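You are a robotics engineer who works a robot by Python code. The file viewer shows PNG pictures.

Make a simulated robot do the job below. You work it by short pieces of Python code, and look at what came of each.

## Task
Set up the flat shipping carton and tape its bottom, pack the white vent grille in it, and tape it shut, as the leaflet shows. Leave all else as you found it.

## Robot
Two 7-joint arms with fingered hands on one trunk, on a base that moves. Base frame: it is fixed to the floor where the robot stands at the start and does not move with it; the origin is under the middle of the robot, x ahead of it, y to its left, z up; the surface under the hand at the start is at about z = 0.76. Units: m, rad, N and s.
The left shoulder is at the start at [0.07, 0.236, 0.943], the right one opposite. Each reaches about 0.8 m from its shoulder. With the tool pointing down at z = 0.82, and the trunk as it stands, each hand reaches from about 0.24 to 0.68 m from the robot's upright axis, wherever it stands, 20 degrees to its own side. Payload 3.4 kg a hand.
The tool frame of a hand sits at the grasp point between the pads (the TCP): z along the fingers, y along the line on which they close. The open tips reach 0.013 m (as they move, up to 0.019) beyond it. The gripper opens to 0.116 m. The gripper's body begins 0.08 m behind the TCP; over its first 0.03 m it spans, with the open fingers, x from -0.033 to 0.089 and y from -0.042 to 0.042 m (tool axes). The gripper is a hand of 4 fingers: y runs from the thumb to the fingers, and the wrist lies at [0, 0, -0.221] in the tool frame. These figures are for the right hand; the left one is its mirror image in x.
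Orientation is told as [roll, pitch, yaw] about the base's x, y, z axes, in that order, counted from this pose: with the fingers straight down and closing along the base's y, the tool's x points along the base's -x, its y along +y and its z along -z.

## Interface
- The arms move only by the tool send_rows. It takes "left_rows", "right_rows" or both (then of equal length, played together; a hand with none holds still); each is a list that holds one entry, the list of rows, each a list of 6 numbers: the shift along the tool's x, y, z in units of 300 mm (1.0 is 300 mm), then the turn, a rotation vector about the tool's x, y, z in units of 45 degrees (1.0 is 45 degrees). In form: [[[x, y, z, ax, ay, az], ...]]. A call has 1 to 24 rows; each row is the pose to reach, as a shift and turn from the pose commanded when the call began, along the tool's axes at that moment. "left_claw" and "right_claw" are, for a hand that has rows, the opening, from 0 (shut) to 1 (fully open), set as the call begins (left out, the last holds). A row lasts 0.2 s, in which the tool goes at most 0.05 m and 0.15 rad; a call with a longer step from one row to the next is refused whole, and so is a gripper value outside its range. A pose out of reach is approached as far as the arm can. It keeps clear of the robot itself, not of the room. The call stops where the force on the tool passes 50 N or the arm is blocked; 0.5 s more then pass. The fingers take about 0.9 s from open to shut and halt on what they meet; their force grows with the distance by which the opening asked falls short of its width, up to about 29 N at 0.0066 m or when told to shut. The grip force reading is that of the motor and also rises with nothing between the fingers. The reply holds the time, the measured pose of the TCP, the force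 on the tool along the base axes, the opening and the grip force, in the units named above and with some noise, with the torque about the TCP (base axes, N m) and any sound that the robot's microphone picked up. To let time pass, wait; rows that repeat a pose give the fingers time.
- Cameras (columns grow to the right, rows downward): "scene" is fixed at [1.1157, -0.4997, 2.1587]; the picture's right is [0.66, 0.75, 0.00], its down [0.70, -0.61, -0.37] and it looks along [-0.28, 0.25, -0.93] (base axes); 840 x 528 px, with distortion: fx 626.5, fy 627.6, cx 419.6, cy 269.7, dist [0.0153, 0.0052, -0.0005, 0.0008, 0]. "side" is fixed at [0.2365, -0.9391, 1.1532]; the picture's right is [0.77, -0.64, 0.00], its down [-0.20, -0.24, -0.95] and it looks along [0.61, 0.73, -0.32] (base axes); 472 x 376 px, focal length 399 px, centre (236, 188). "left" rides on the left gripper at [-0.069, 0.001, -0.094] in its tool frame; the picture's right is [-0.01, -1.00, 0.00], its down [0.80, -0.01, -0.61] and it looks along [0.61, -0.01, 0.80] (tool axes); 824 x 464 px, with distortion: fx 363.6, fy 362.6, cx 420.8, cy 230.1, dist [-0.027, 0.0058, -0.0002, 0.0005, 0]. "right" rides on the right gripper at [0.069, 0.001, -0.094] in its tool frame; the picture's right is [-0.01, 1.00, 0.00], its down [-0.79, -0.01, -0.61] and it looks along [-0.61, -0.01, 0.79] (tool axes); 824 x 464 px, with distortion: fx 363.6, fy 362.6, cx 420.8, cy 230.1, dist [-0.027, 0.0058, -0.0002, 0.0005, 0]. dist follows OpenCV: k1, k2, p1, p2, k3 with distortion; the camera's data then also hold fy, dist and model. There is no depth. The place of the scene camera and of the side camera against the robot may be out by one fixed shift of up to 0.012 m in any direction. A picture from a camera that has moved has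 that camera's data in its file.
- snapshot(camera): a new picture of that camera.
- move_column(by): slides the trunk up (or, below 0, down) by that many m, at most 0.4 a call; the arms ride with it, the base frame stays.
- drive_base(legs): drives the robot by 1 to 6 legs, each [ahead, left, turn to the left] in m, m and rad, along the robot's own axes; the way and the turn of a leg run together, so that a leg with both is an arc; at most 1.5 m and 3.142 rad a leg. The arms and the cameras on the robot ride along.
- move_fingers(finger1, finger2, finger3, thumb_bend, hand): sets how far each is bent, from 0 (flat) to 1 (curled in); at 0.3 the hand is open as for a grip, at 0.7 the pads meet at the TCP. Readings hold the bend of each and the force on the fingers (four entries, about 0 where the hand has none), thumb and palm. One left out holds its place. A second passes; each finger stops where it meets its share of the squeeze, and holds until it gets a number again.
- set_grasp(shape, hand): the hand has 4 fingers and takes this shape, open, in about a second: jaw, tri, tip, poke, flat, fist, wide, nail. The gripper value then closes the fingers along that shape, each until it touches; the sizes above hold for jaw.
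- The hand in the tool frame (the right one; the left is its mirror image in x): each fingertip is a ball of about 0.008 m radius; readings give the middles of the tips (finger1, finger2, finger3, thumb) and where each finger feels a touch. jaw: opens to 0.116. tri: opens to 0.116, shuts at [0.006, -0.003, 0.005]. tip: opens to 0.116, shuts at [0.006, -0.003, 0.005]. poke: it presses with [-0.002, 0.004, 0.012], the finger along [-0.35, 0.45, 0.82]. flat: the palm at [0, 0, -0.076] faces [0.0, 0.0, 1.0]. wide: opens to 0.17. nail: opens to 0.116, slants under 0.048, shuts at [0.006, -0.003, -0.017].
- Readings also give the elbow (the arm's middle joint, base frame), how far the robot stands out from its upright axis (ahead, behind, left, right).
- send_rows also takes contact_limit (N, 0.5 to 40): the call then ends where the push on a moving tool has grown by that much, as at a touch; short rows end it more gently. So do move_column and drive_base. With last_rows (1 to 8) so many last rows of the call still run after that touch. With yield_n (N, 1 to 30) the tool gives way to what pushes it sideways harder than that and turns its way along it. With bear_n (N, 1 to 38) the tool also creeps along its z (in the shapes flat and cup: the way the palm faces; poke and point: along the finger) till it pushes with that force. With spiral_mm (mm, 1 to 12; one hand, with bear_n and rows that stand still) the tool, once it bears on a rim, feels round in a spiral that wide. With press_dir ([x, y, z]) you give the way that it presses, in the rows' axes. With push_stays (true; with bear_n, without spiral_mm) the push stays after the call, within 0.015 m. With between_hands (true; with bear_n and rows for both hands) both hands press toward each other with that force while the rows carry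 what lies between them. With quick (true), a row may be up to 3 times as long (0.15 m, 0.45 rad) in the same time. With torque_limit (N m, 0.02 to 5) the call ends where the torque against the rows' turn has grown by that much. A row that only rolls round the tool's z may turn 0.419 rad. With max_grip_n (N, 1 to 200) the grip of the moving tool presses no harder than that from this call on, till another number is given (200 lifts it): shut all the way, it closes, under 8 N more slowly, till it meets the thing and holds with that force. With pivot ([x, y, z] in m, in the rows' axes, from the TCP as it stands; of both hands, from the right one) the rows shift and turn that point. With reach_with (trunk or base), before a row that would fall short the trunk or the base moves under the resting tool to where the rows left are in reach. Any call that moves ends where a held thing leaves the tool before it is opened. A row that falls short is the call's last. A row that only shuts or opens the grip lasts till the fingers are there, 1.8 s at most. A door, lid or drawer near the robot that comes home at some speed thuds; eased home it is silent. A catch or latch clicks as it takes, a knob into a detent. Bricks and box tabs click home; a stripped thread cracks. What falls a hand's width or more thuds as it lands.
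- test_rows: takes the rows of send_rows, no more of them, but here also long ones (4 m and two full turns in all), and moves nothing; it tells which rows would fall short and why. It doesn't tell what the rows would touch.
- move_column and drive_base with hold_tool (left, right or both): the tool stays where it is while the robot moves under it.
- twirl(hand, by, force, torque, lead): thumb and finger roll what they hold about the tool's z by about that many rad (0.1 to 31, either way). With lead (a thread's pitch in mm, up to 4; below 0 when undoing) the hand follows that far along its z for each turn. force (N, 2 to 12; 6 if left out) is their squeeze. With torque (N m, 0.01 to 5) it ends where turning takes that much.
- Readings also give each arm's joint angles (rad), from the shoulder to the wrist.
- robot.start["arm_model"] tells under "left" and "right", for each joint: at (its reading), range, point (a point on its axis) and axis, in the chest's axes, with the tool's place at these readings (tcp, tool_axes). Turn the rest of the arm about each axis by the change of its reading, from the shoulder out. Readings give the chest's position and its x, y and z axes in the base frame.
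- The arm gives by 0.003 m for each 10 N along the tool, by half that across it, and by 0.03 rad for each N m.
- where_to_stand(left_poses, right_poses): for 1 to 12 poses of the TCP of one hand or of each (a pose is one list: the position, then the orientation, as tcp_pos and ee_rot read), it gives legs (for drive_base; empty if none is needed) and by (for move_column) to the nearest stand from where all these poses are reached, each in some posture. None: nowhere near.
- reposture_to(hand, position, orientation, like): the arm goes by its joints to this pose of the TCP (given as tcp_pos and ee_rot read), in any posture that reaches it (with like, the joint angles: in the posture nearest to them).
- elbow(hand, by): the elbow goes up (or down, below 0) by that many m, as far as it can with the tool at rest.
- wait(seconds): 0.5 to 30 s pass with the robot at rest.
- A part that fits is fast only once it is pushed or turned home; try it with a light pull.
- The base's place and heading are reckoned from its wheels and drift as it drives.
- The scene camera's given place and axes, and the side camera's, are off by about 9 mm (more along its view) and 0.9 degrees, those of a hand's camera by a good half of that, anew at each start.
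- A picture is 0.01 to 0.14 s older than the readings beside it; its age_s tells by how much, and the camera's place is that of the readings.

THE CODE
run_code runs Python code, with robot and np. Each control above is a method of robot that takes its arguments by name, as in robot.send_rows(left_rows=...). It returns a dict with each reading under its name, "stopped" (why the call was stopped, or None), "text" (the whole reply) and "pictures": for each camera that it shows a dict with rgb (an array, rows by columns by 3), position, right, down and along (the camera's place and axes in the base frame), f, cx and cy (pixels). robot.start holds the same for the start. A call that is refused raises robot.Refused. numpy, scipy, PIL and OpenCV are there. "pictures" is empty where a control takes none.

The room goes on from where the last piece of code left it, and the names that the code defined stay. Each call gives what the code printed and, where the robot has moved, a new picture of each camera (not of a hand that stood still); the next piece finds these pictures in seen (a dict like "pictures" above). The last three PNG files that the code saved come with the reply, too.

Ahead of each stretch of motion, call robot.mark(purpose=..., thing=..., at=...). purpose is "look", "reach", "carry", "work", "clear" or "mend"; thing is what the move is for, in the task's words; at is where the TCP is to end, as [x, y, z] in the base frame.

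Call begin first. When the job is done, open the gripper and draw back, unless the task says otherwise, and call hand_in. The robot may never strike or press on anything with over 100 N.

Request:
begin()

```text
The code runs in /workdir/runs/start0.
clock: 0.0
left_tcp_pos: [0.3921, 0.2364, 0.9196]
left_ee_rot: [0.0, 0.001, -0.001]
left_contact_force: [0.0, -0.1, 0.2]
left_ft_torque: [0.01, -0.02, -0.02]
left_finger_gap: 0.1157
left_grip_force: 0.1
left_shape: jaw
left_bend: [0.3, 0.3, 0.3, 0.3]
left_finger forces: [0.0, 0.0, 0.0, 0.0, 0.0, 0.1]
left_fingertips: [[-0.0188, 0.0668, 0.0052], [0.0195, 0.0663, 0.005], [0.0189, -0.0661, 0.0049], [-0.0188, -0.0651, 0.005]]
left_joint angles: [1.885, 1.011, -1.286, 1.93, -1.192, 2.011, -0.541]
left_elbow: [0.2265, 0.4506, 1.0014]
right_tcp_pos: [0.5435, -0.1335, 0.9089]
right_ee_rot: [0.001, 0.002, 0.0]
right_contact_force: [-0.3, 1.0, 0.1]
right_ft_torque: [-0.02, -0.01, 0.02]
right_finger_gap: 0.116
right_grip_force: 0.0
right_shape: jaw
right_bend: [0.3, 0.3, 0.3, 0.3]
right_finger forces: [0.0, 0.0, 0.1, 0.1, 0.1, 0.0]
right_fingertips: [[0.0191, 0.0659, 0.0041], [-0.0197, 0.0657, 0.004], [-0.0179, -0.0661, 0.006], [0.0193, -0.0656, 0.0046]]
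right_joint angles: [1.758, 0.37, -1.23, 1.136, 1.562, -2.012, -0.775]
right_elbow: [0.3304, -0.3116, 1.0016]
trunk travel left (down, up): [-0.45, 0.49]
robot x, y, heading: [-0.0006, -0.0022, -0.001]
stands out: [0.595, 0.263, 0.524, 0.384]
chest position: [0.0037, 0.0019, 0.9431]
chest axes: [[1.0, 0.0, -0.003], [0.0, 1.0, -0.0006], [0.003, 0.0006, 1.0]]
at 0 s; pictures: scene, right, left, side
```

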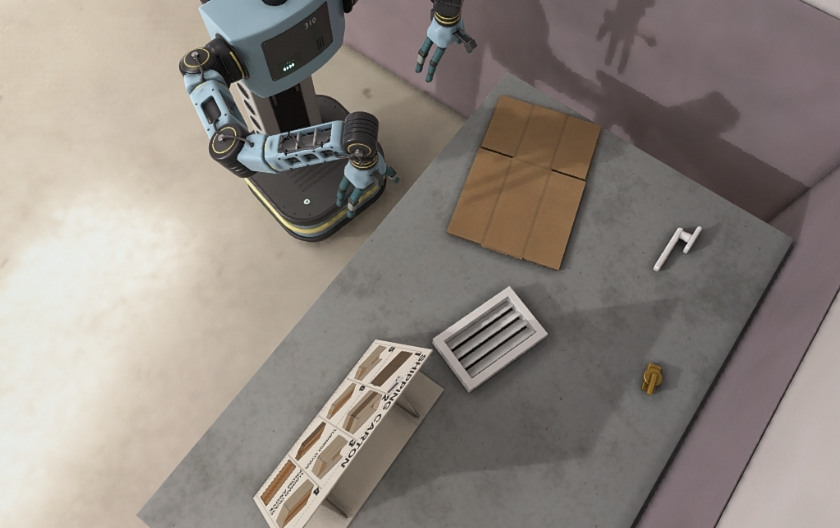

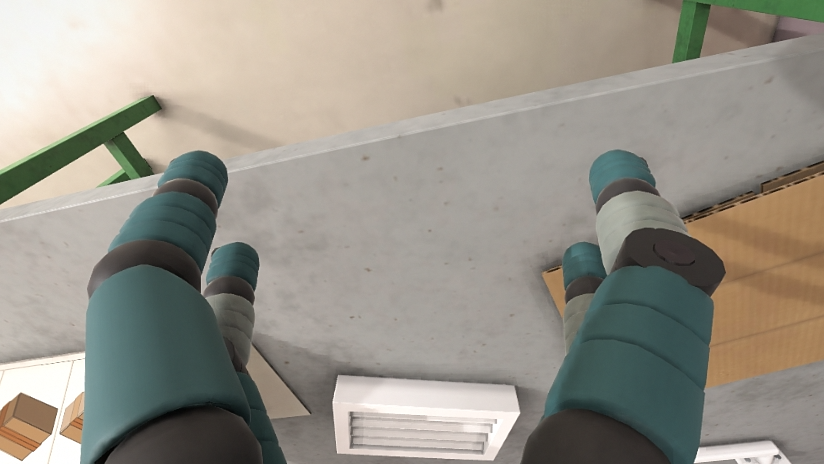

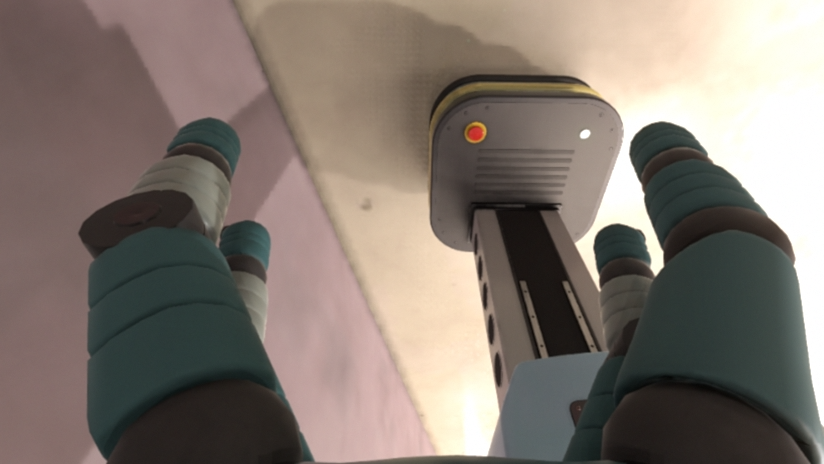

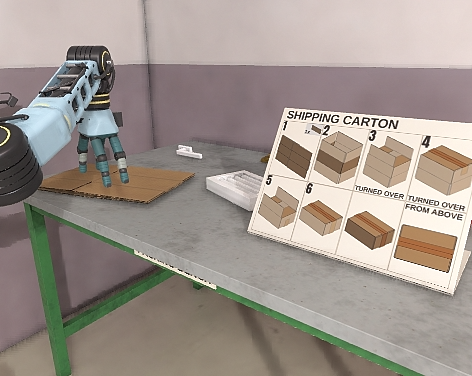

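```python
from PIL import Image
import cv2, json
P=robot.start['pictures']
for k,v in P.items():
    print(k,{a:(b if a!='rgb' else b.shape) for a,b in v.items()})
print({k:v for k,v in robot.start.items() if k not in('pictures','text')})
def crop(img,box,s,name):
    im=Image.fromarray(img).crop(box); im=im.resize((int(im.width*s),int(im.height*s)),Image.LANCZOS); im.save(name)
crop(P['side']['rgb'],(240,95,472,300),6,'a.png')
crop(P['scene']['rgb'],(400,60,740,420),4,'b.png')
crop(P['scene']['rgb'],(240,320,460,528),6,'c.png')
```

```text
scene {'position': array([ 1.1157, -0.4997,  2.1587]), 'right': array([0.6614, 0.75  , 0.    ]), 'down': array([ 0.6964, -0.6141, -0.3713]), 'along': array([-0.2785,  0.2456, -0.9285]), 'f': 626.5, 'cx': 419.6, 'cy': 269.7, 'fy': 627.6, 'dist': array([ 0.0153,  0.0052, -0.0005,  0.0008,  0.    ]), 'model': 'radial', 'age_s': 0.091, 'rgb': (528, 840, 3)}
right {'position': array([ 0.4742, -0.1322,  1.0031]), 'right': array([ 0.0078,  1.    , -0.001 ]), 'down': array([ 0.7956, -0.0057,  0.6058]), 'along': array([ 0.6058, -0.0055, -0.7956]), 'f': 363.6, 'cx': 420.8, 'cy': 230.1, 'fy': 362.6, 'dist': array([-0.027 ,  0.0058, -0.0002,  0.0005,  0.    ]), 'model': 'radial', 'age_s': 0.035, 'rgb': (464, 824, 3)}
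left {'position': array([0.4613, 0.236 , 1.012 ]), 'right': array([ 8.8e-03, -1.0e+00,  8.0e-04]), 'down': array([-0.794 , -0.0065,  0.6079]), 'along': array([-0.6078, -0.0061, -0.794 ]), 'f': 363.6, 'cx': 420.8, 'cy': 230.1, 'fy': 362.6, 'dist': array([-0.027 ,  0.0058, -0.0002,  0.0005,  0.    ]), 'model': 'radial', 'age_s': 0.019, 'rgb': (464, 824, 3)}
side {'position': array([ 0.2365, -0.9391,  1.1532]), 'right': array([ 0.7658, -0.6431,  0.    ]), 'down': array([-0.2035, -0.2423, -0.9486]), 'along': array([ 0.6101,  0.7264, -0.3165]), 'f': 398.7, 'cx': 236.0, 'cy': 188.0, 'age_s': 0.101, 'rgb': (376, 472, 3)}
{'stopped': None, 'clock': 0.0, 'left_tcp_pos': [0.3921, 0.2364, 0.9196], 'left_ee_rot': [0.0, 0.001, -0.001], 'left_contact_force': [0.0, -0.1, 0.2], 'left_ft_torque': [0.01, -0.02, -0.02], 'left_finger_gap': 0.1157, 'left_grip_force': 0.1, 'left_shape': 'jaw', 'left_bend': [0.3, 0.3, 0.3, 0.3], 'left_finger forces': [0.0, 0.0, 0.0, 0.0, 0.0, 0.1], 'left_fingertips': [[-0.0188, 0.0668, 0.0052], [0.0195, 0.0663, 0.005], [0.0189, -0.0661, 0.0049], [-0.0188, -0.0651, 0.005]], 'left_joint angles': [1.885, 1.011, -1.286, 1.93, -1.192, 2.011, -0.541], 'left_elbow': [0.2265, 0.4506, 1.0014], 'right_tcp_pos': [0.5435, -0.1335, 0.9089], 'right_ee_rot': [0.001, 0.002, 0.0], 'right_contact_force': [-0.3, 1.0, 0.1], 'right_ft_torque': [-0.02, -0.01, 0.02], 'right_finger_gap': 0.116, 'right_grip_force': 0.0, 'right_shape': 'jaw', 'right_bend': [0.3, 0.3, 0.3, 0.3], 'right_finger forces': [0.0, 0.0, 0.1, 0.1, 0.1, 0.0], 'right_fingertips': [[0.0191, 0.0659, 0.0041], [-0.0197, 0.0657, 0.004], [-0.0179, -0.0661, 0.006], [0.0193, -0.0656, 0.0046]], 'right_joint angles': [1.758, 0.37, -1.23, 1.136, 1.562, -2.012, -0.775], 'right_elbow': [0.3304, -0.3116, 1.0016], 'trunk travel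 left (down, up)': [-0.45, 0.49], 'robot x, y, heading': [-0.0006, -0.0022, -0.001], 'stands out': [0.595, 0.263, 0.524, 0.384], 'chest position': [0.0037, 0.0019, 0.9431], 'chest axes': [[1.0, 0.0, -0.003], [0.0, 1.0, -0.0006], [0.003, 0.0006, 1.0]], 'arm_model': {'left': {'at': [1.88565, 1.01037, -1.28718, 1.93051, -1.19171, 2.01062, -0.54053], 'range': [[-1.15192, 2.96706], [-0.40143, 2.56563], [-2.56563, 2.56563], [0.03491, 2.51327], [-2.86234, 2.86234], [-2.00713, 2.00713], [-3.00197, 3.00197]], 'point': [[0.0672, 0.1686, 0.0004], [0.0672, 0.2355, 0.0004], [0.1086, 0.305, 0.0141], [0.225, 0.4525, 0.0609], [0.2904, 0.3947, 0.1121], [0.3861, 0.2346, 0.2004], [0.3863, 0.2346, 0.1454]], 'axis': [[0.0, -1.0, -0.0006], [-0.3124, -0.0006, 0.9499], [-0.505, -0.8469, -0.1666], [0.5251, -0.1483, -0.838], [-0.4634, 0.7761, -0.4277], [0.8574, 0.5146, 0.0046], [-0.005, -0.0005, 1.0]], 'slides': [False, False, False, False, False, False, False], 'tcp': [0.3872, 0.2347, -0.021], 'tool_axes': [[-1.0, 0.0, -0.005], [0.0, 1.0, 0.0005], [0.005, 0.0005, -1.0]]}, 'right': {'at': [1.75772, 0.36949, -1.23063, 1.13673, 1.56155, -2.01184, -0.77562], 'range': [[-1.15192, 2.96706], [-0.40143, 2.56563], [-2.56563, 2.56563], [0.03491, 2.51327], [-2.86234, 2.86234], [-2.00713, 2.00713], [-3.00197, 3.00197]], 'point': [[0.0672, -0.1697, 0.0002], [0.0672, -0.2366, 0.0002], [0.1423, -0.2663, 0.0146], [0.3254, -0.3103, 0.0595], [0.4073, -0.2676, 0.1011], [0.5376, -0.1344, 0.1898], [0.5378, -0.1343, 0.1348]], 'axis': [[0.0, -1.0, -0.0006], [0.1888, 0.0006, -0.982], [0.9157, -0.3613, 0.1759], [-0.2963, -0.3116, 0.9028], [0.6313, 0.6454, 0.43], [0.7139, -0.7003, 0.0029], [0.0044, 0.0003, -1.0]], 'slides': [False, False, False, False, False, False, False], 'tcp': [0.5386, -0.1343, -0.0316], 'tool_axes':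 [[-1.0, 0.0001, -0.0044], [0.0001, 1.0, 0.0003], [0.0044, 0.0003, -1.0]]}}}
at 0 s; pictures: a.png, b.png, c.png
```

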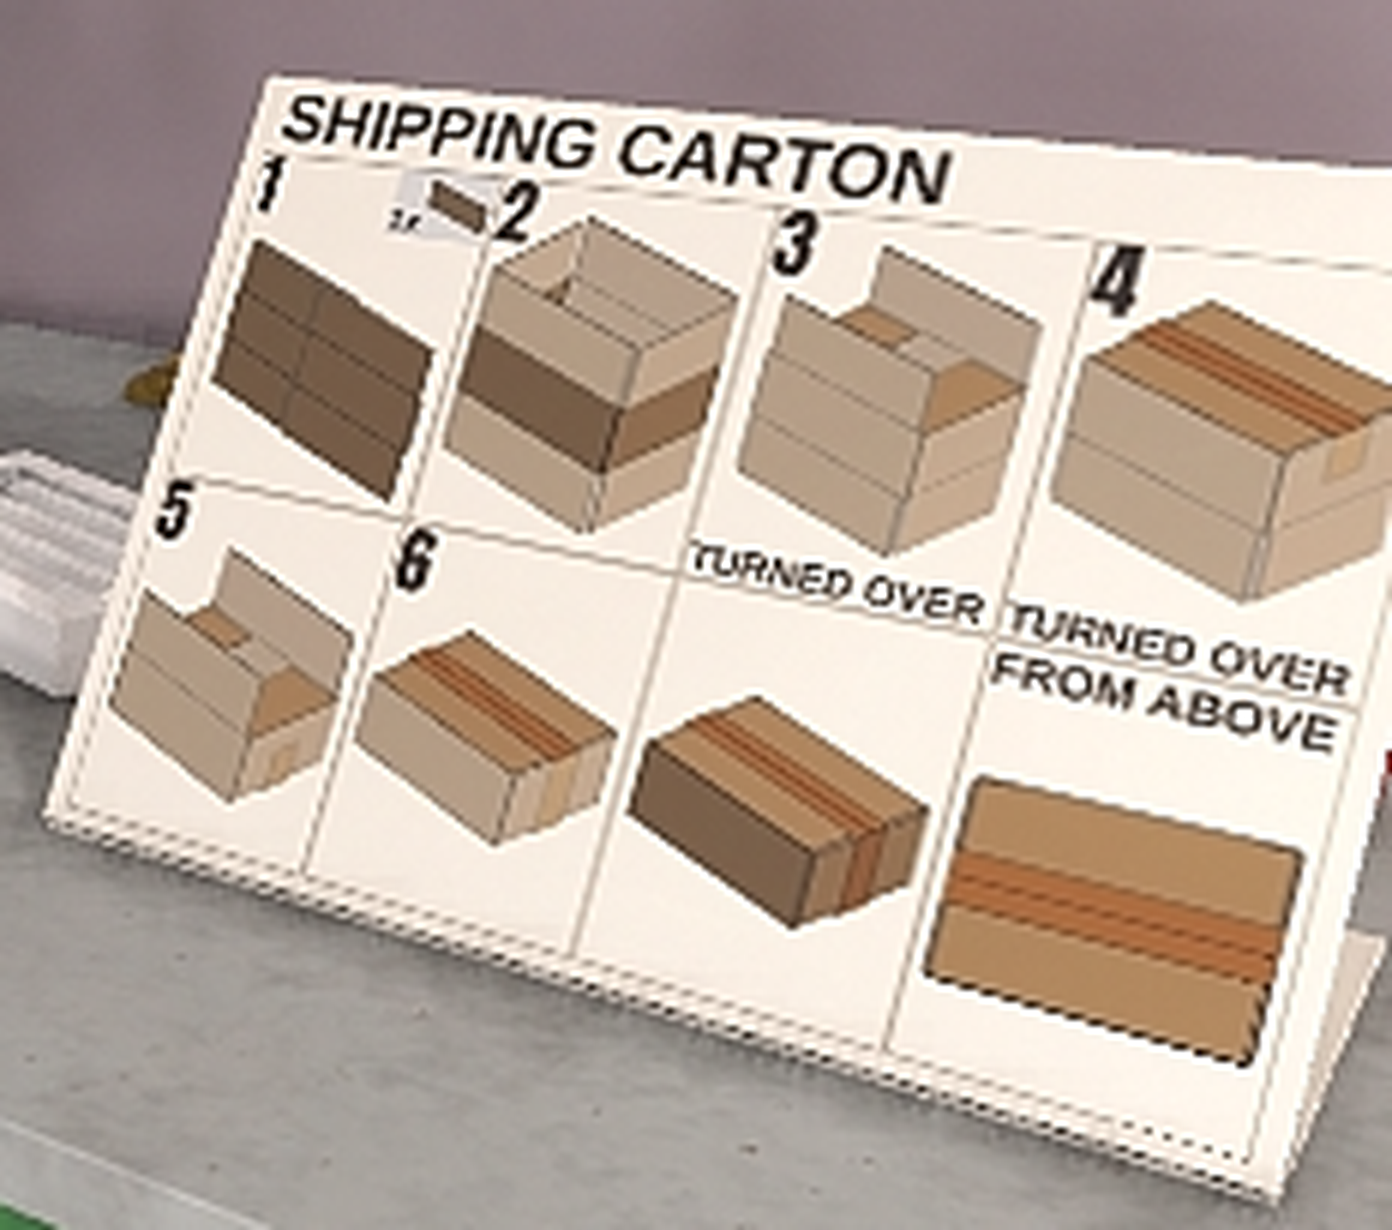

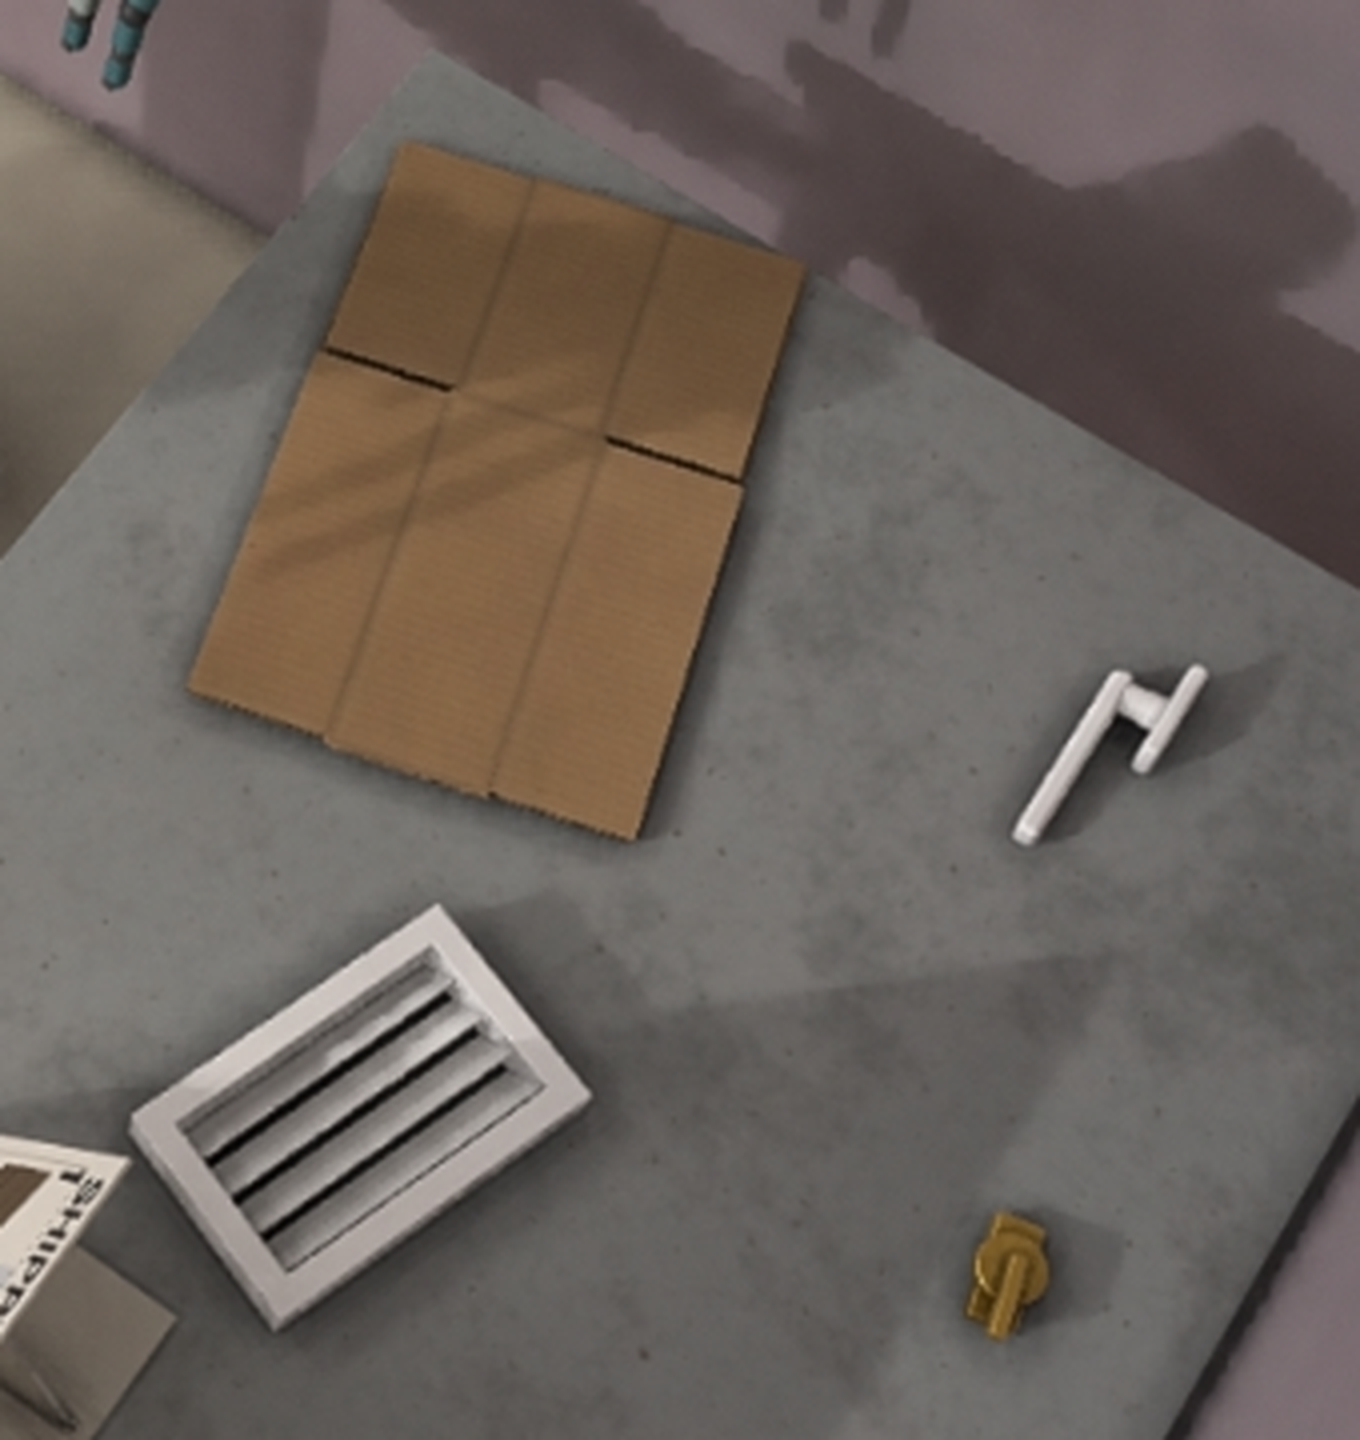

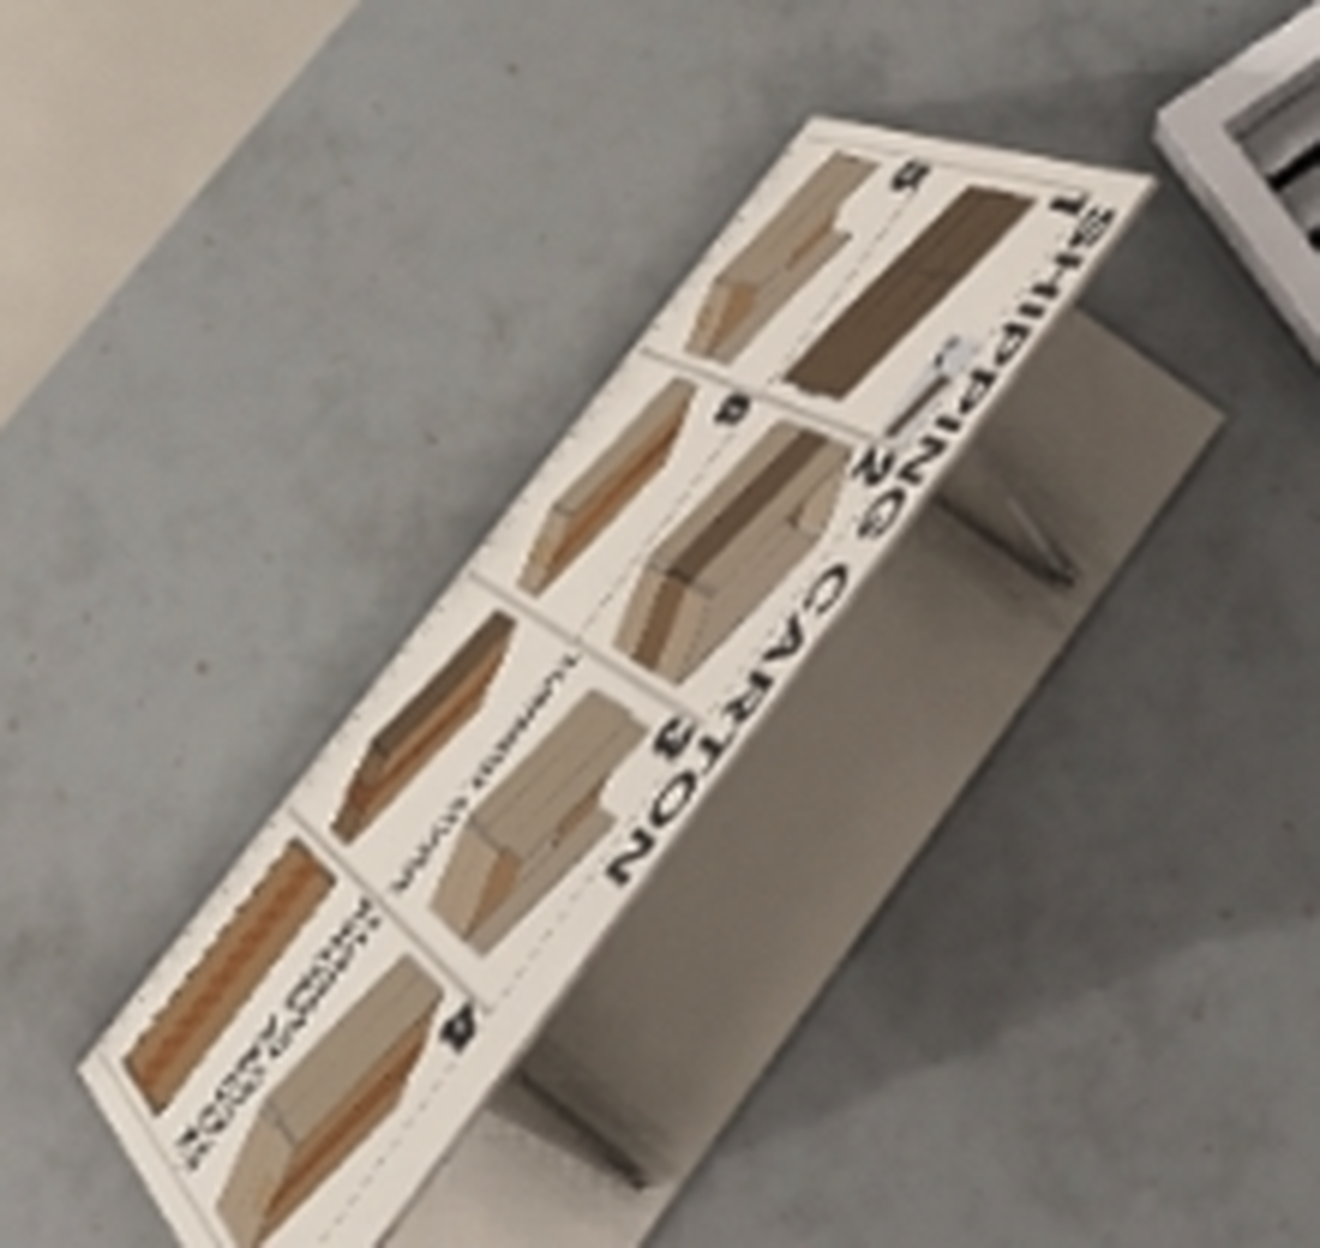

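```python
s=robot.snapshot(camera='side')
print(s.keys())
imgs=[robot.snapshot(camera='side')['pictures']['side']['rgb'].astype(float) for i in range(6)]
m=np.mean(imgs,0).astype(np.uint8)
crop(m,(0,0,472,376),3,'a.png')
crop(m,(120,235,230,300),12,'b.png')
crop(m,(20,130,270,230),6,'c.png')
```

```text
dict_keys(['stopped', 'text', 'taken', 'pictures'])
at 0 s; pictures: a.png, b.png, c.png
```

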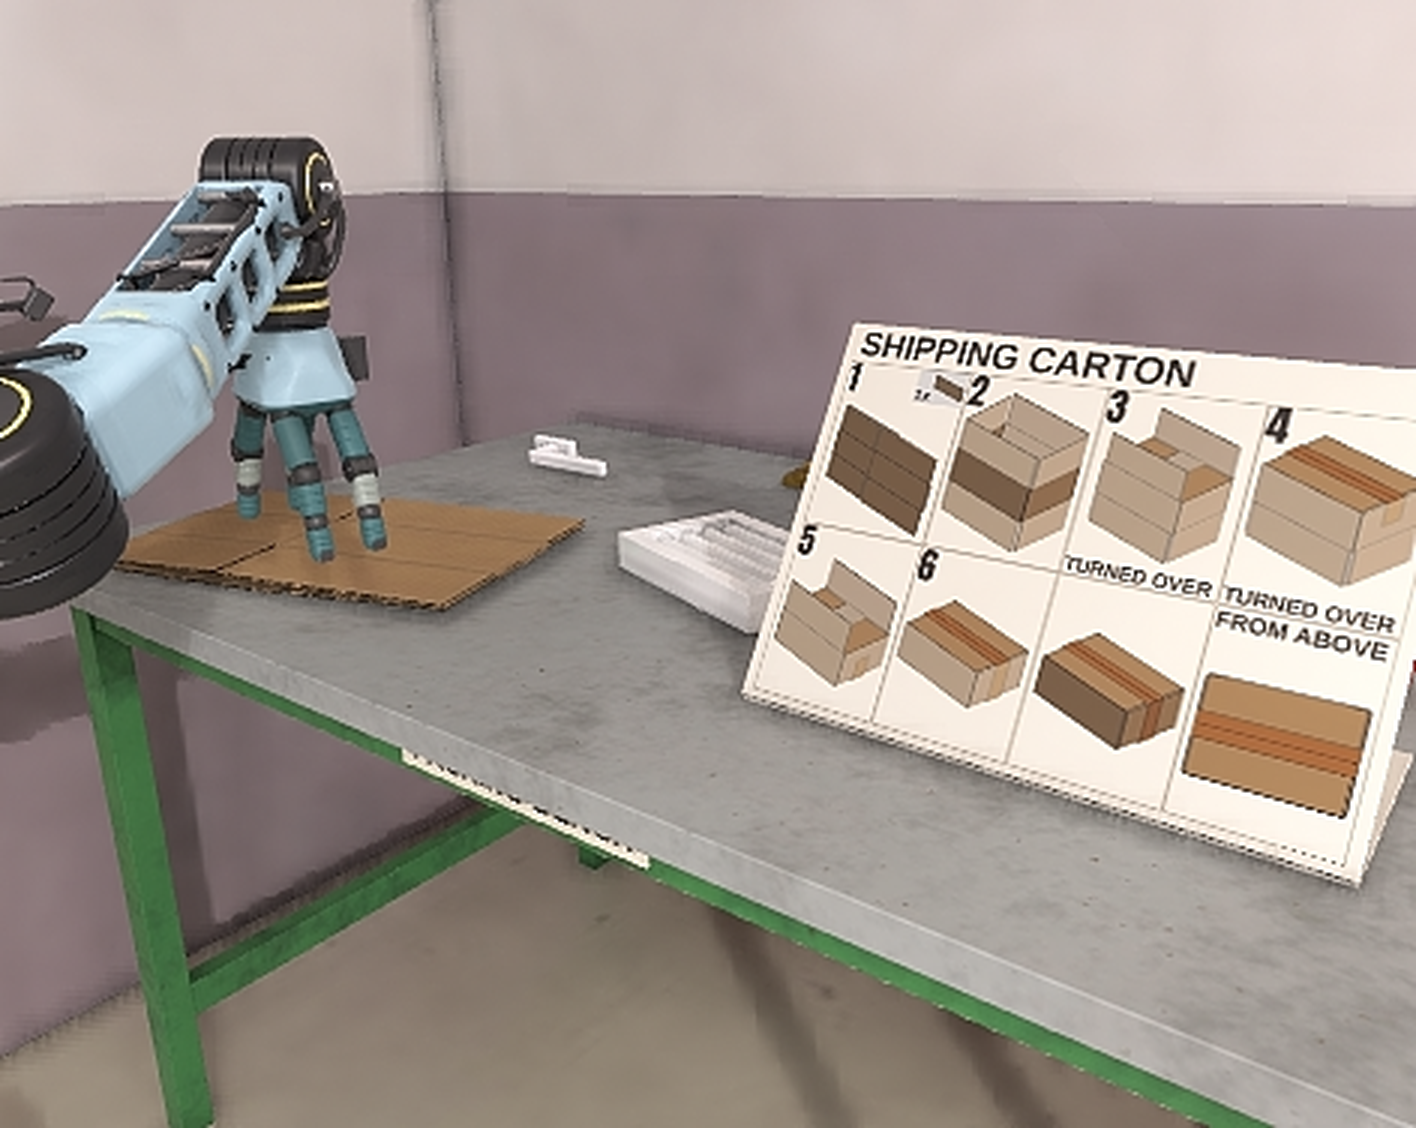

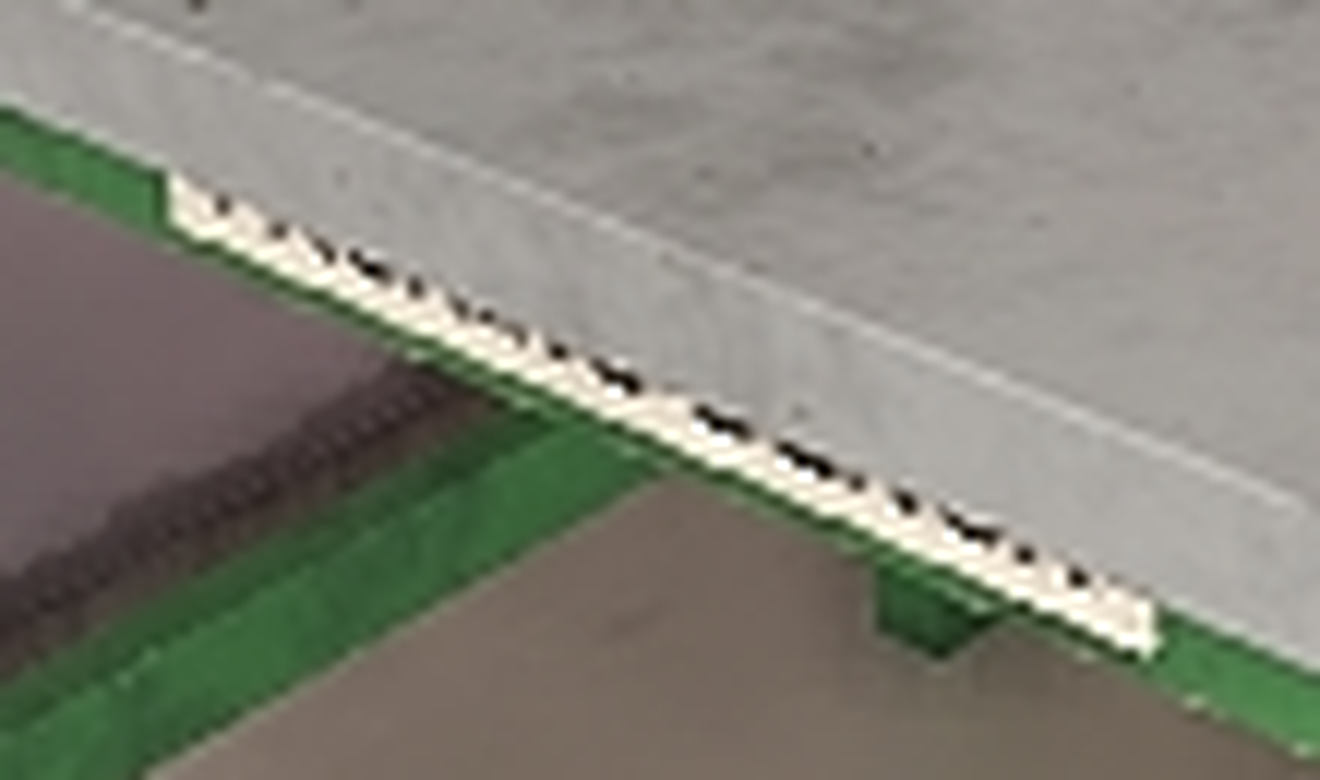

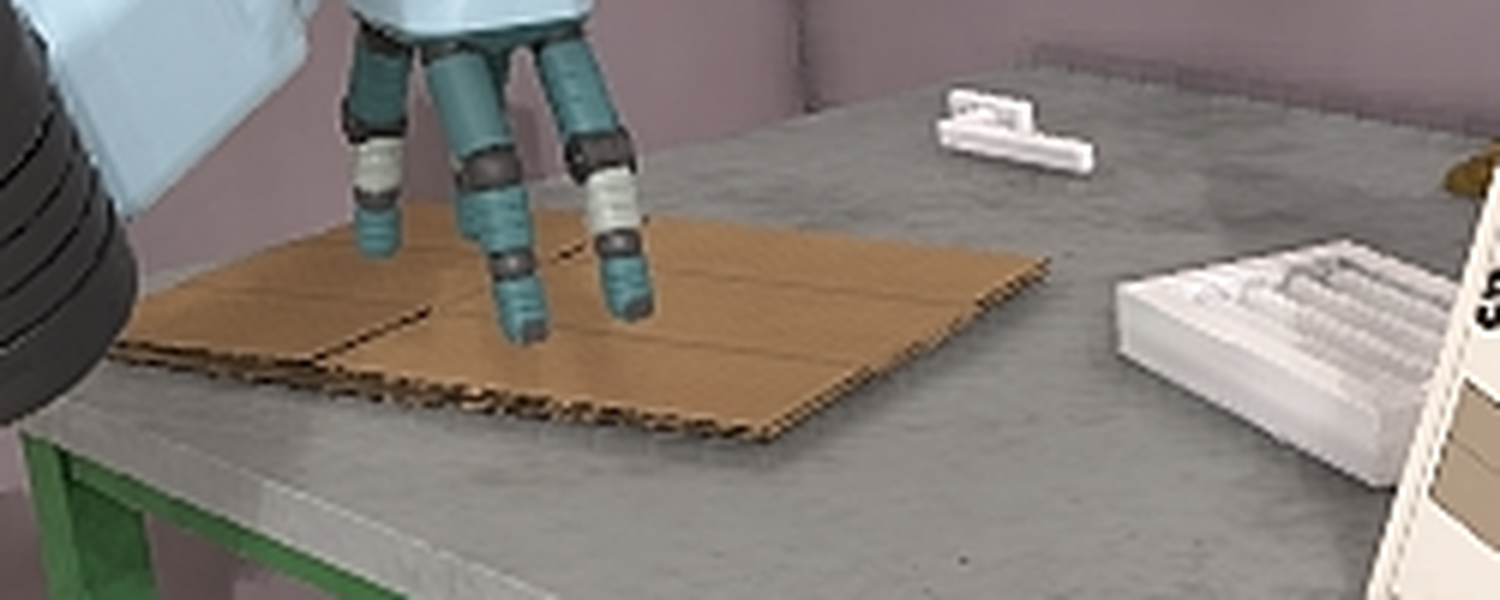

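```python
from scipy.spatial.transform import Rotation as Rot
np.set_printoptions(precision=4,suppress=True,linewidth=160)
def Kof(c):
    return np.array([[c['f'],0,c['cx']],[0,c.get('fy',c['f']),c['cy']],[0,0,1.]]), np.array(c.get('dist',np.zeros(5)),float)
def Rof(c):
    R=np.array([c['right'],c['down'],c['along']],float).T
    u,_,vt=np.linalg.svd(R); return u@vt
def ray(c,uv):
    K,D=Kof(c); n=cv2.undistortPoints(np.array([[uv]],float),K,D)[0,0]
    d=Rof(c)@np.array([n[0],n[1],1]); return np.array(c['position'],float),d/np.linalg.norm(d)
def onz(c,uv,z):
    o,d=ray(c,uv); return o+d*(z-o[2])/d[2]
def proj(c,p):
    K,D=Kof(c); p=np.atleast_2d(np.array(p,float)); q=(p-c['position'])@Rof(c)
    return cv2.projectPoints(q,np.zeros(3),np.zeros(3),K,D)[0].reshape(-1,2).squeeze()
def tri(obs):
    A=np.zeros((3,3));b=np.zeros(3);rs=[]
    for c,uv in obs:
        o,d=ray(c,uv);M=np.eye(3)-np.outer(d,d);A+=M;b+=M@o;rs.append((o,M))
    p=np.linalg.solve(A,b); return p,[round(float(np.linalg.norm(M@(p-o))),4) for o,M in rs]
sc=P['scene'];sd=P['side'];rc=P['right']
def b2(x,y): return (400+x/4-.5,60+y/4-.5)
pts={'c_nl':b2(402,143),'c_fl':b2(808,264),'c_fr':b2(638,838),'c_nr':b2(188,688),'slot_n':b2(325,349),'slot_ni':b2(453,389),'slot_fi':b2(607,438),'slot_f':b2(742,483),
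 'r1':b2(328,740),'r2':b2(490,795),'l1':b2(535,178),'l2':b2(672,220)}
C={k:onz(sc,v,0.768) for k,v in pts.items()}
for k,v in C.items(): print(k,v)
d=lambda a,b:np.linalg.norm(C[a]-C[b])
print(d('c_nl','c_nr'),d('c_fl','c_fr'),d('c_nl','c_fl'),d('c_nr','c_fr'),d('slot_n','slot_ni'),d('slot_ni','slot_fi'),d('slot_fi','slot_f'),d('c_nl','slot_n'),d('slot_n','c_nr'))
for k,v in {'t_nl':b2(432,52),'t_fl':(793,240),'t_nr':(137,516),'t_f':(634,527),'handle':(680,245),'brass':(652,378),'leaf_nl':(375,339),'leaf_nr':(253,498),'leaf_fl':(444,389)}.items(): print(k,onz(sc,v,0.76))
G=[onz(sc,b2(*v),0.795) for v in [(438,905),(592,1095),(277,1322),(131,1118)]]
print(np.array(G),[np.linalg.norm(G[i]-G[i-1]) for i in range(4)])
print('red',onz(sd,(471,222),0.78),onz(sd,(471,222),0.85))
print(tri([(sc,pts['c_nr']),(sd,(20+770/6-.5,130+432/6-.5)),(rc,(543,272))]))
print(tri([(sc,pts['c_fr']),(sd,(20+1048/6-.5,130+260/6-.5))]))
print(tri([(sc,b2(438,905)),(sd,(20+1118/6-.5,130+288/6-.5)),(rc,(520,412))]))
print(tri([(sc,b2(131,1118)),(rc,(333,402))]))
print(tri([(sc,(433,350)),(sd,(284.5,107.5))]))
print(tri([(sc,(375,339)),(sd,(247,231))]))
```

```text
c_nl [0.4637 0.3627 0.768 ]
c_fl [0.7091 0.495  0.768 ]
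c_fr [0.9175 0.1191 0.768 ]
c_nr [ 0.6667 -0.0159  0.768 ]
slot_n [0.5465 0.2134 0.768 ]
slot_ni [0.6228 0.2544 0.768 ]
slot_fi [0.7135 0.3025 0.768 ]
slot_f [0.7928 0.3428 0.768 ]
r1 [0.7487 0.0244 0.768 ]
r2 [0.8393 0.0725 0.768 ]
l1 [0.5427 0.4094 0.768 ]
l2 [0.6263 0.4534 0.768 ]
0.42959889348917296 0.4298640330849658 0.27877223135079193 0.28478941116103157 0.0865900337055652 0.1027196040081125 0.08894981957025942 0.17072855427328723 0.2588978127377029
t_nl [0.4195 0.4354 0.76  ]
t_fl [1.2388 0.6026 0.76  ]
t_nr [ 0.7203 -0.9312  0.76  ]
t_f [ 1.4146 -0.1757  0.76  ]
handle [1.0669 0.3882 0.76  ]
brass [1.2367 0.0882 0.76  ]
leaf_nl [ 0.7569 -0.3203  0.76  ]
leaf_nr [ 0.8509 -0.7317  0.76  ]
leaf_fl [ 0.9471 -0.2784  0.76  ]
[[ 0.8738 -0.01    0.795 ]
 [ 1.0124 -0.0249  0.795 ]
 [ 0.9885 -0.245   0.795 ]
 [ 0.8509 -0.2283  0.795 ]] [np.float64(0.21956156134312657), np.float64(0.13937787403418225), np.float64(0.22141903258160547), np.float64(0.13861092263966393)]
red [ 1.2171 -0.6323  0.78  ] [ 1.0332 -0.6898  0.85  ]
(array([ 0.6826, -0.0326,  0.7907]), [0.0111, 0.0102, 0.0031])
(array([0.9262, 0.1026, 0.7934]), [0.0067, 0.0067])
(array([ 0.8816, -0.0228,  0.8111]), [0.008, 0.0072, 0.0054])
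(array([ 0.8536, -0.2301,  0.8078]), [0.0008, 0.0008])
(array([ 0.9182, -0.2938,  1.0395]), [0.0051, 0.0051])
(array([ 0.7694, -0.3299,  0.7854]), [0.0085, 0.0085])
at 0 s; pictures: none, as the robot has not moved
```

```python
from scipy.spatial.transform import Slerp
from scipy.optimize import least_squares
R0=np.diag([-1.,1,-1])
def rpy2R(r): return Rot.from_euler('xyz',r).as_matrix()@R0
def R2rpy(R): return Rot.from_matrix(R@R0.T).as_euler('xyz')
def Rz(a): return Rot.from_euler('z',a,degrees=True).as_matrix()
def Rax(ax,a): 
    ax=np.array(ax,float); return Rot.from_rotvec(ax/np.linalg.norm(ax)*np.radians(a)).as_matrix()
def U(v): v=np.array(v,float); return v/np.linalg.norm(v)
def Rzy(z,y):
    z=U(z); y=np.array(y,float); y=U(y-z*(y@z)); return np.array([np.cross(y,z),y,z]).T
def Rzx(z,x):
    z=U(z); x=np.array(x,float); x=U(x-z*(x@z)); return np.array([x,np.cross(z,x),z]).T
S=dict(robot.start)
AM=robot.start['arm_model']
def fk(h,q,full=False):
    m=AM[h]; R=np.eye(3); t=np.zeros(3); pts=[]
    for i in range(7):
        a=U(m['axis'][i]); p=np.array(m['point'][i]); pts.append(R@p+t)
        Ri=Rot.from_rotvec(a*(q[i]-m['at'][i])).as_matrix(); t=R@(p-Ri@p)+t; R=R@Ri
    p=R@np.array(m['tcp'])+t; Rt=R@np.array(m['tool_axes']).T
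    return (p,Rt,np.array(pts)) if full else (p,Rt)
def chest(): return np.array(S['chest position']),np.array(S['chest axes']).T
def ik(h,p,R,q0=None,ch=None):
    cp,cR=ch if ch is not None else chest()
    pl=cR.T@(np.array(p)-cp); Rl=cR.T@R
    rg=np.array(AM[h]['range']); q0=np.array(S[h+'_joint angles'] if q0 is None else q0); q0=np.clip(q0,rg[:,0]+.021,rg[:,1]-.021)
    def f(q):
        a,b=fk(h,q); return np.r_[(a-pl)*10,Rot.from_matrix(b@Rl.T).as_rotvec()*2,(q-q0)*0.01]
    r=least_squares(f,q0,bounds=(rg[:,0]+.02,rg[:,1]-.02),max_nfev=60)
    e=f(r.x); return r.x,np.linalg.norm(e[:3])/10,np.linalg.norm(e[3:6])/2
def pose(h): return np.array(S[h+'_tcp_pos']),rpy2R(S[h+'_ee_rot'])
CMD={h:pose(h) for h in('left','right')}
LOG=[]
def upd(r,show=True):
    global S
    S.update({k:v for k,v in r.items() if k!='pictures'})
    if r.get('pictures'): LOG.append(r)
    if show: st(r)
    return r
def st(r=None):
    r=r or S
    print('t',r.get('clock'),'stopped:',r.get('stopped'),'base',S['robot x, y, heading'],'chest z',S['chest position'][2])
    for h in('left','right'):
        print(' ',h,S[h+'_tcp_pos'],np.degrees(S[h+'_ee_rot']).round(1),'F',S[h+'_contact_force'],'T',S[h+'_ft_torque'],'gap',S[h+'_finger_gap'],'gf',S[h+'_grip_force'],'ff',S[h+'_finger forces'],'q',np.round(S[h+'_joint angles'],2))
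    for l in r.get('text','').split('\n'):
        if any(w in l.lower() for w in('sound','heard','short','touch','click','thud','note')): print('  >>',l)
def sync(h=None):
    for k in([h] if h else('left','right')): CMD[k]=pose(k)
def dense(start,wps,step=0.04,astep=0.13):
    "waypoints (p,R) -> list of rows; returns the count per leg too"
    out=[];p0,Ra=start
    for w in wps:
        p,R=np.array(w[0],float),w[1]
        rv=Rot.from_matrix(R@Ra.T).as_rotvec()
        n=w[2] if len(w)>2 else max(1,int(np.ceil(max(np.linalg.norm(p-p0)/step,np.linalg.norm(rv)/astep)-1e-6)))
        for i in range(1,n+1): out.append((p0+(p-p0)*i/n,Rot.from_rotvec(rv*i/n).as_matrix()@Ra))
        p0,Ra=p,R
    return out
def torows(start,ps):
    p0,Ra=start
    return [[float(x) for x in np.r_[Ra.T@(p-p0)/0.3,Rot.from_matrix(Ra.T@R).as_rotvec()/(np.pi/4)]] for p,R in ps]
def resample(start,ps,n):
    allp=[start]+ps; t=np.linspace(0,len(ps),n+1)[1:]
    sl=Slerp(range(len(allp)),Rot.from_matrix([x[1] for x in allp])); A=np.array([x[0] for x in allp])
    return [(np.array([np.interp(u,range(len(allp)),A[:,k]) for k in range(3)]),sl(min(u,len(ps))).as_matrix()) for u in t]
def go(L=None,R=None,lc=None,rc=None,step=0.04,astep=0.13,show=True,**kw):
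    path={h:dense(CMD[h],w,step,astep) for h,w in(('left',L),('right',R)) if w is not None}
    n=max(len(v) for v in path.values())
    for h in path:
        if len(path[h])<n: path[h]=resample(CMD[h],path[h],n)
    k=int(np.ceil(n/24)); idx=np.linspace(0,n,k+1).round().astype(int)
    for j in range(k):
        a=dict(kw)
        for h,c in(('left',lc),('right',rc)):
            if h in path:
                a[h+'_rows']=[torows(CMD[h],path[h][idx[j]:idx[j+1]])]
                if c is not None and j==0: a[h+'_claw']=c
        r=upd(robot.send_rows(**a),False)
        for h in path:
            CMD[h]=path[h][idx[j+1]-1]
            if r['stopped'] or 'bear_n' in kw or 'yield_n' in kw or np.linalg.norm(CMD[h][0]-pose(h)[0])>0.012: sync(h)
        if r['stopped']: break
    if show: st(r)
    return r
def test(L=None,R=None,**kw):
    a={}
    path={h:dense(CMD[h],w,kw.get('step',0.04),kw.get('astep',0.13)) for h,w in(('left',L),('right',R)) if w is not None}
    n=min(24,max(len(v) for v in path.values()))
    for h in path: a[h+'_rows']=[torows(CMD[h],resample(CMD[h],path[h],n))]
    r=robot.test_rows(**a); print(r['text']); return r
def snap(c): return robot.snapshot(camera=c)['pictures'][c]
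for h in('left','right'):
    p,R=fk(h,S[h+'_joint angles']); cp,cR=chest(); print(cR@p+cp,pose(h)[0])
crop(rc['rgb'],(520,130,824,400),5,'a.png')
crop(rc['rgb'],(320,360,530,464),7,'b.png')
print(robot.start['text'])
```

```text
[0.3909 0.2368 0.921 ] [0.3921 0.2364 0.9196]
[ 0.5423 -0.1327  0.9103] [ 0.5435 -0.1335  0.9089]
clock: 0.0
left_tcp_pos: [0.3921, 0.2364, 0.9196]
left_ee_rot: [0.0, 0.001, -0.001]
left_contact_force: [0.0, -0.1, 0.2]
left_ft_torque: [0.01, -0.02, -0.02]
left_finger_gap: 0.1157
left_grip_force: 0.1
left_shape: jaw
left_bend: [0.3, 0.3, 0.3, 0.3]
left_finger forces: [0.0, 0.0, 0.0, 0.0, 0.0, 0.1]
left_fingertips: [[-0.0188, 0.0668, 0.0052], [0.0195, 0.0663, 0.005], [0.0189, -0.0661, 0.0049], [-0.0188, -0.0651, 0.005]]
left_joint angles: [1.885, 1.011, -1.286, 1.93, -1.192, 2.011, -0.541]
left_elbow: [0.2265, 0.4506, 1.0014]
right_tcp_pos: [0.5435, -0.1335, 0.9089]
right_ee_rot: [0.001, 0.002, 0.0]
right_contact_force: [-0.3, 1.0, 0.1]
right_ft_torque: [-0.02, -0.01, 0.02]
right_finger_gap: 0.116
right_grip_force: 0.0
right_shape: jaw
right_bend: [0.3, 0.3, 0.3, 0.3]
right_finger forces: [0.0, 0.0, 0.1, 0.1, 0.1, 0.0]
right_fingertips: [[0.0191, 0.0659, 0.0041], [-0.0197, 0.0657, 0.004], [-0.0179, -0.0661, 0.006], [0.0193, -0.0656, 0.0046]]
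right_joint angles: [1.758, 0.37, -1.23, 1.136, 1.562, -2.012, -0.775]
right_elbow: [0.3304, -0.3116, 1.0016]
trunk travel left (down, up): [-0.45, 0.49]
robot x, y, heading: [-0.0006, -0.0022, -0.001]
stands out: [0.595, 0.263, 0.524, 0.384]
chest position: [0.0037, 0.0019, 0.9431]
chest axes: [[1.0, 0.0, -0.003], [0.0, 1.0, -0.0006], [0.003, 0.0006, 1.0]]
at 0 s; pictures: a.png, b.png
```

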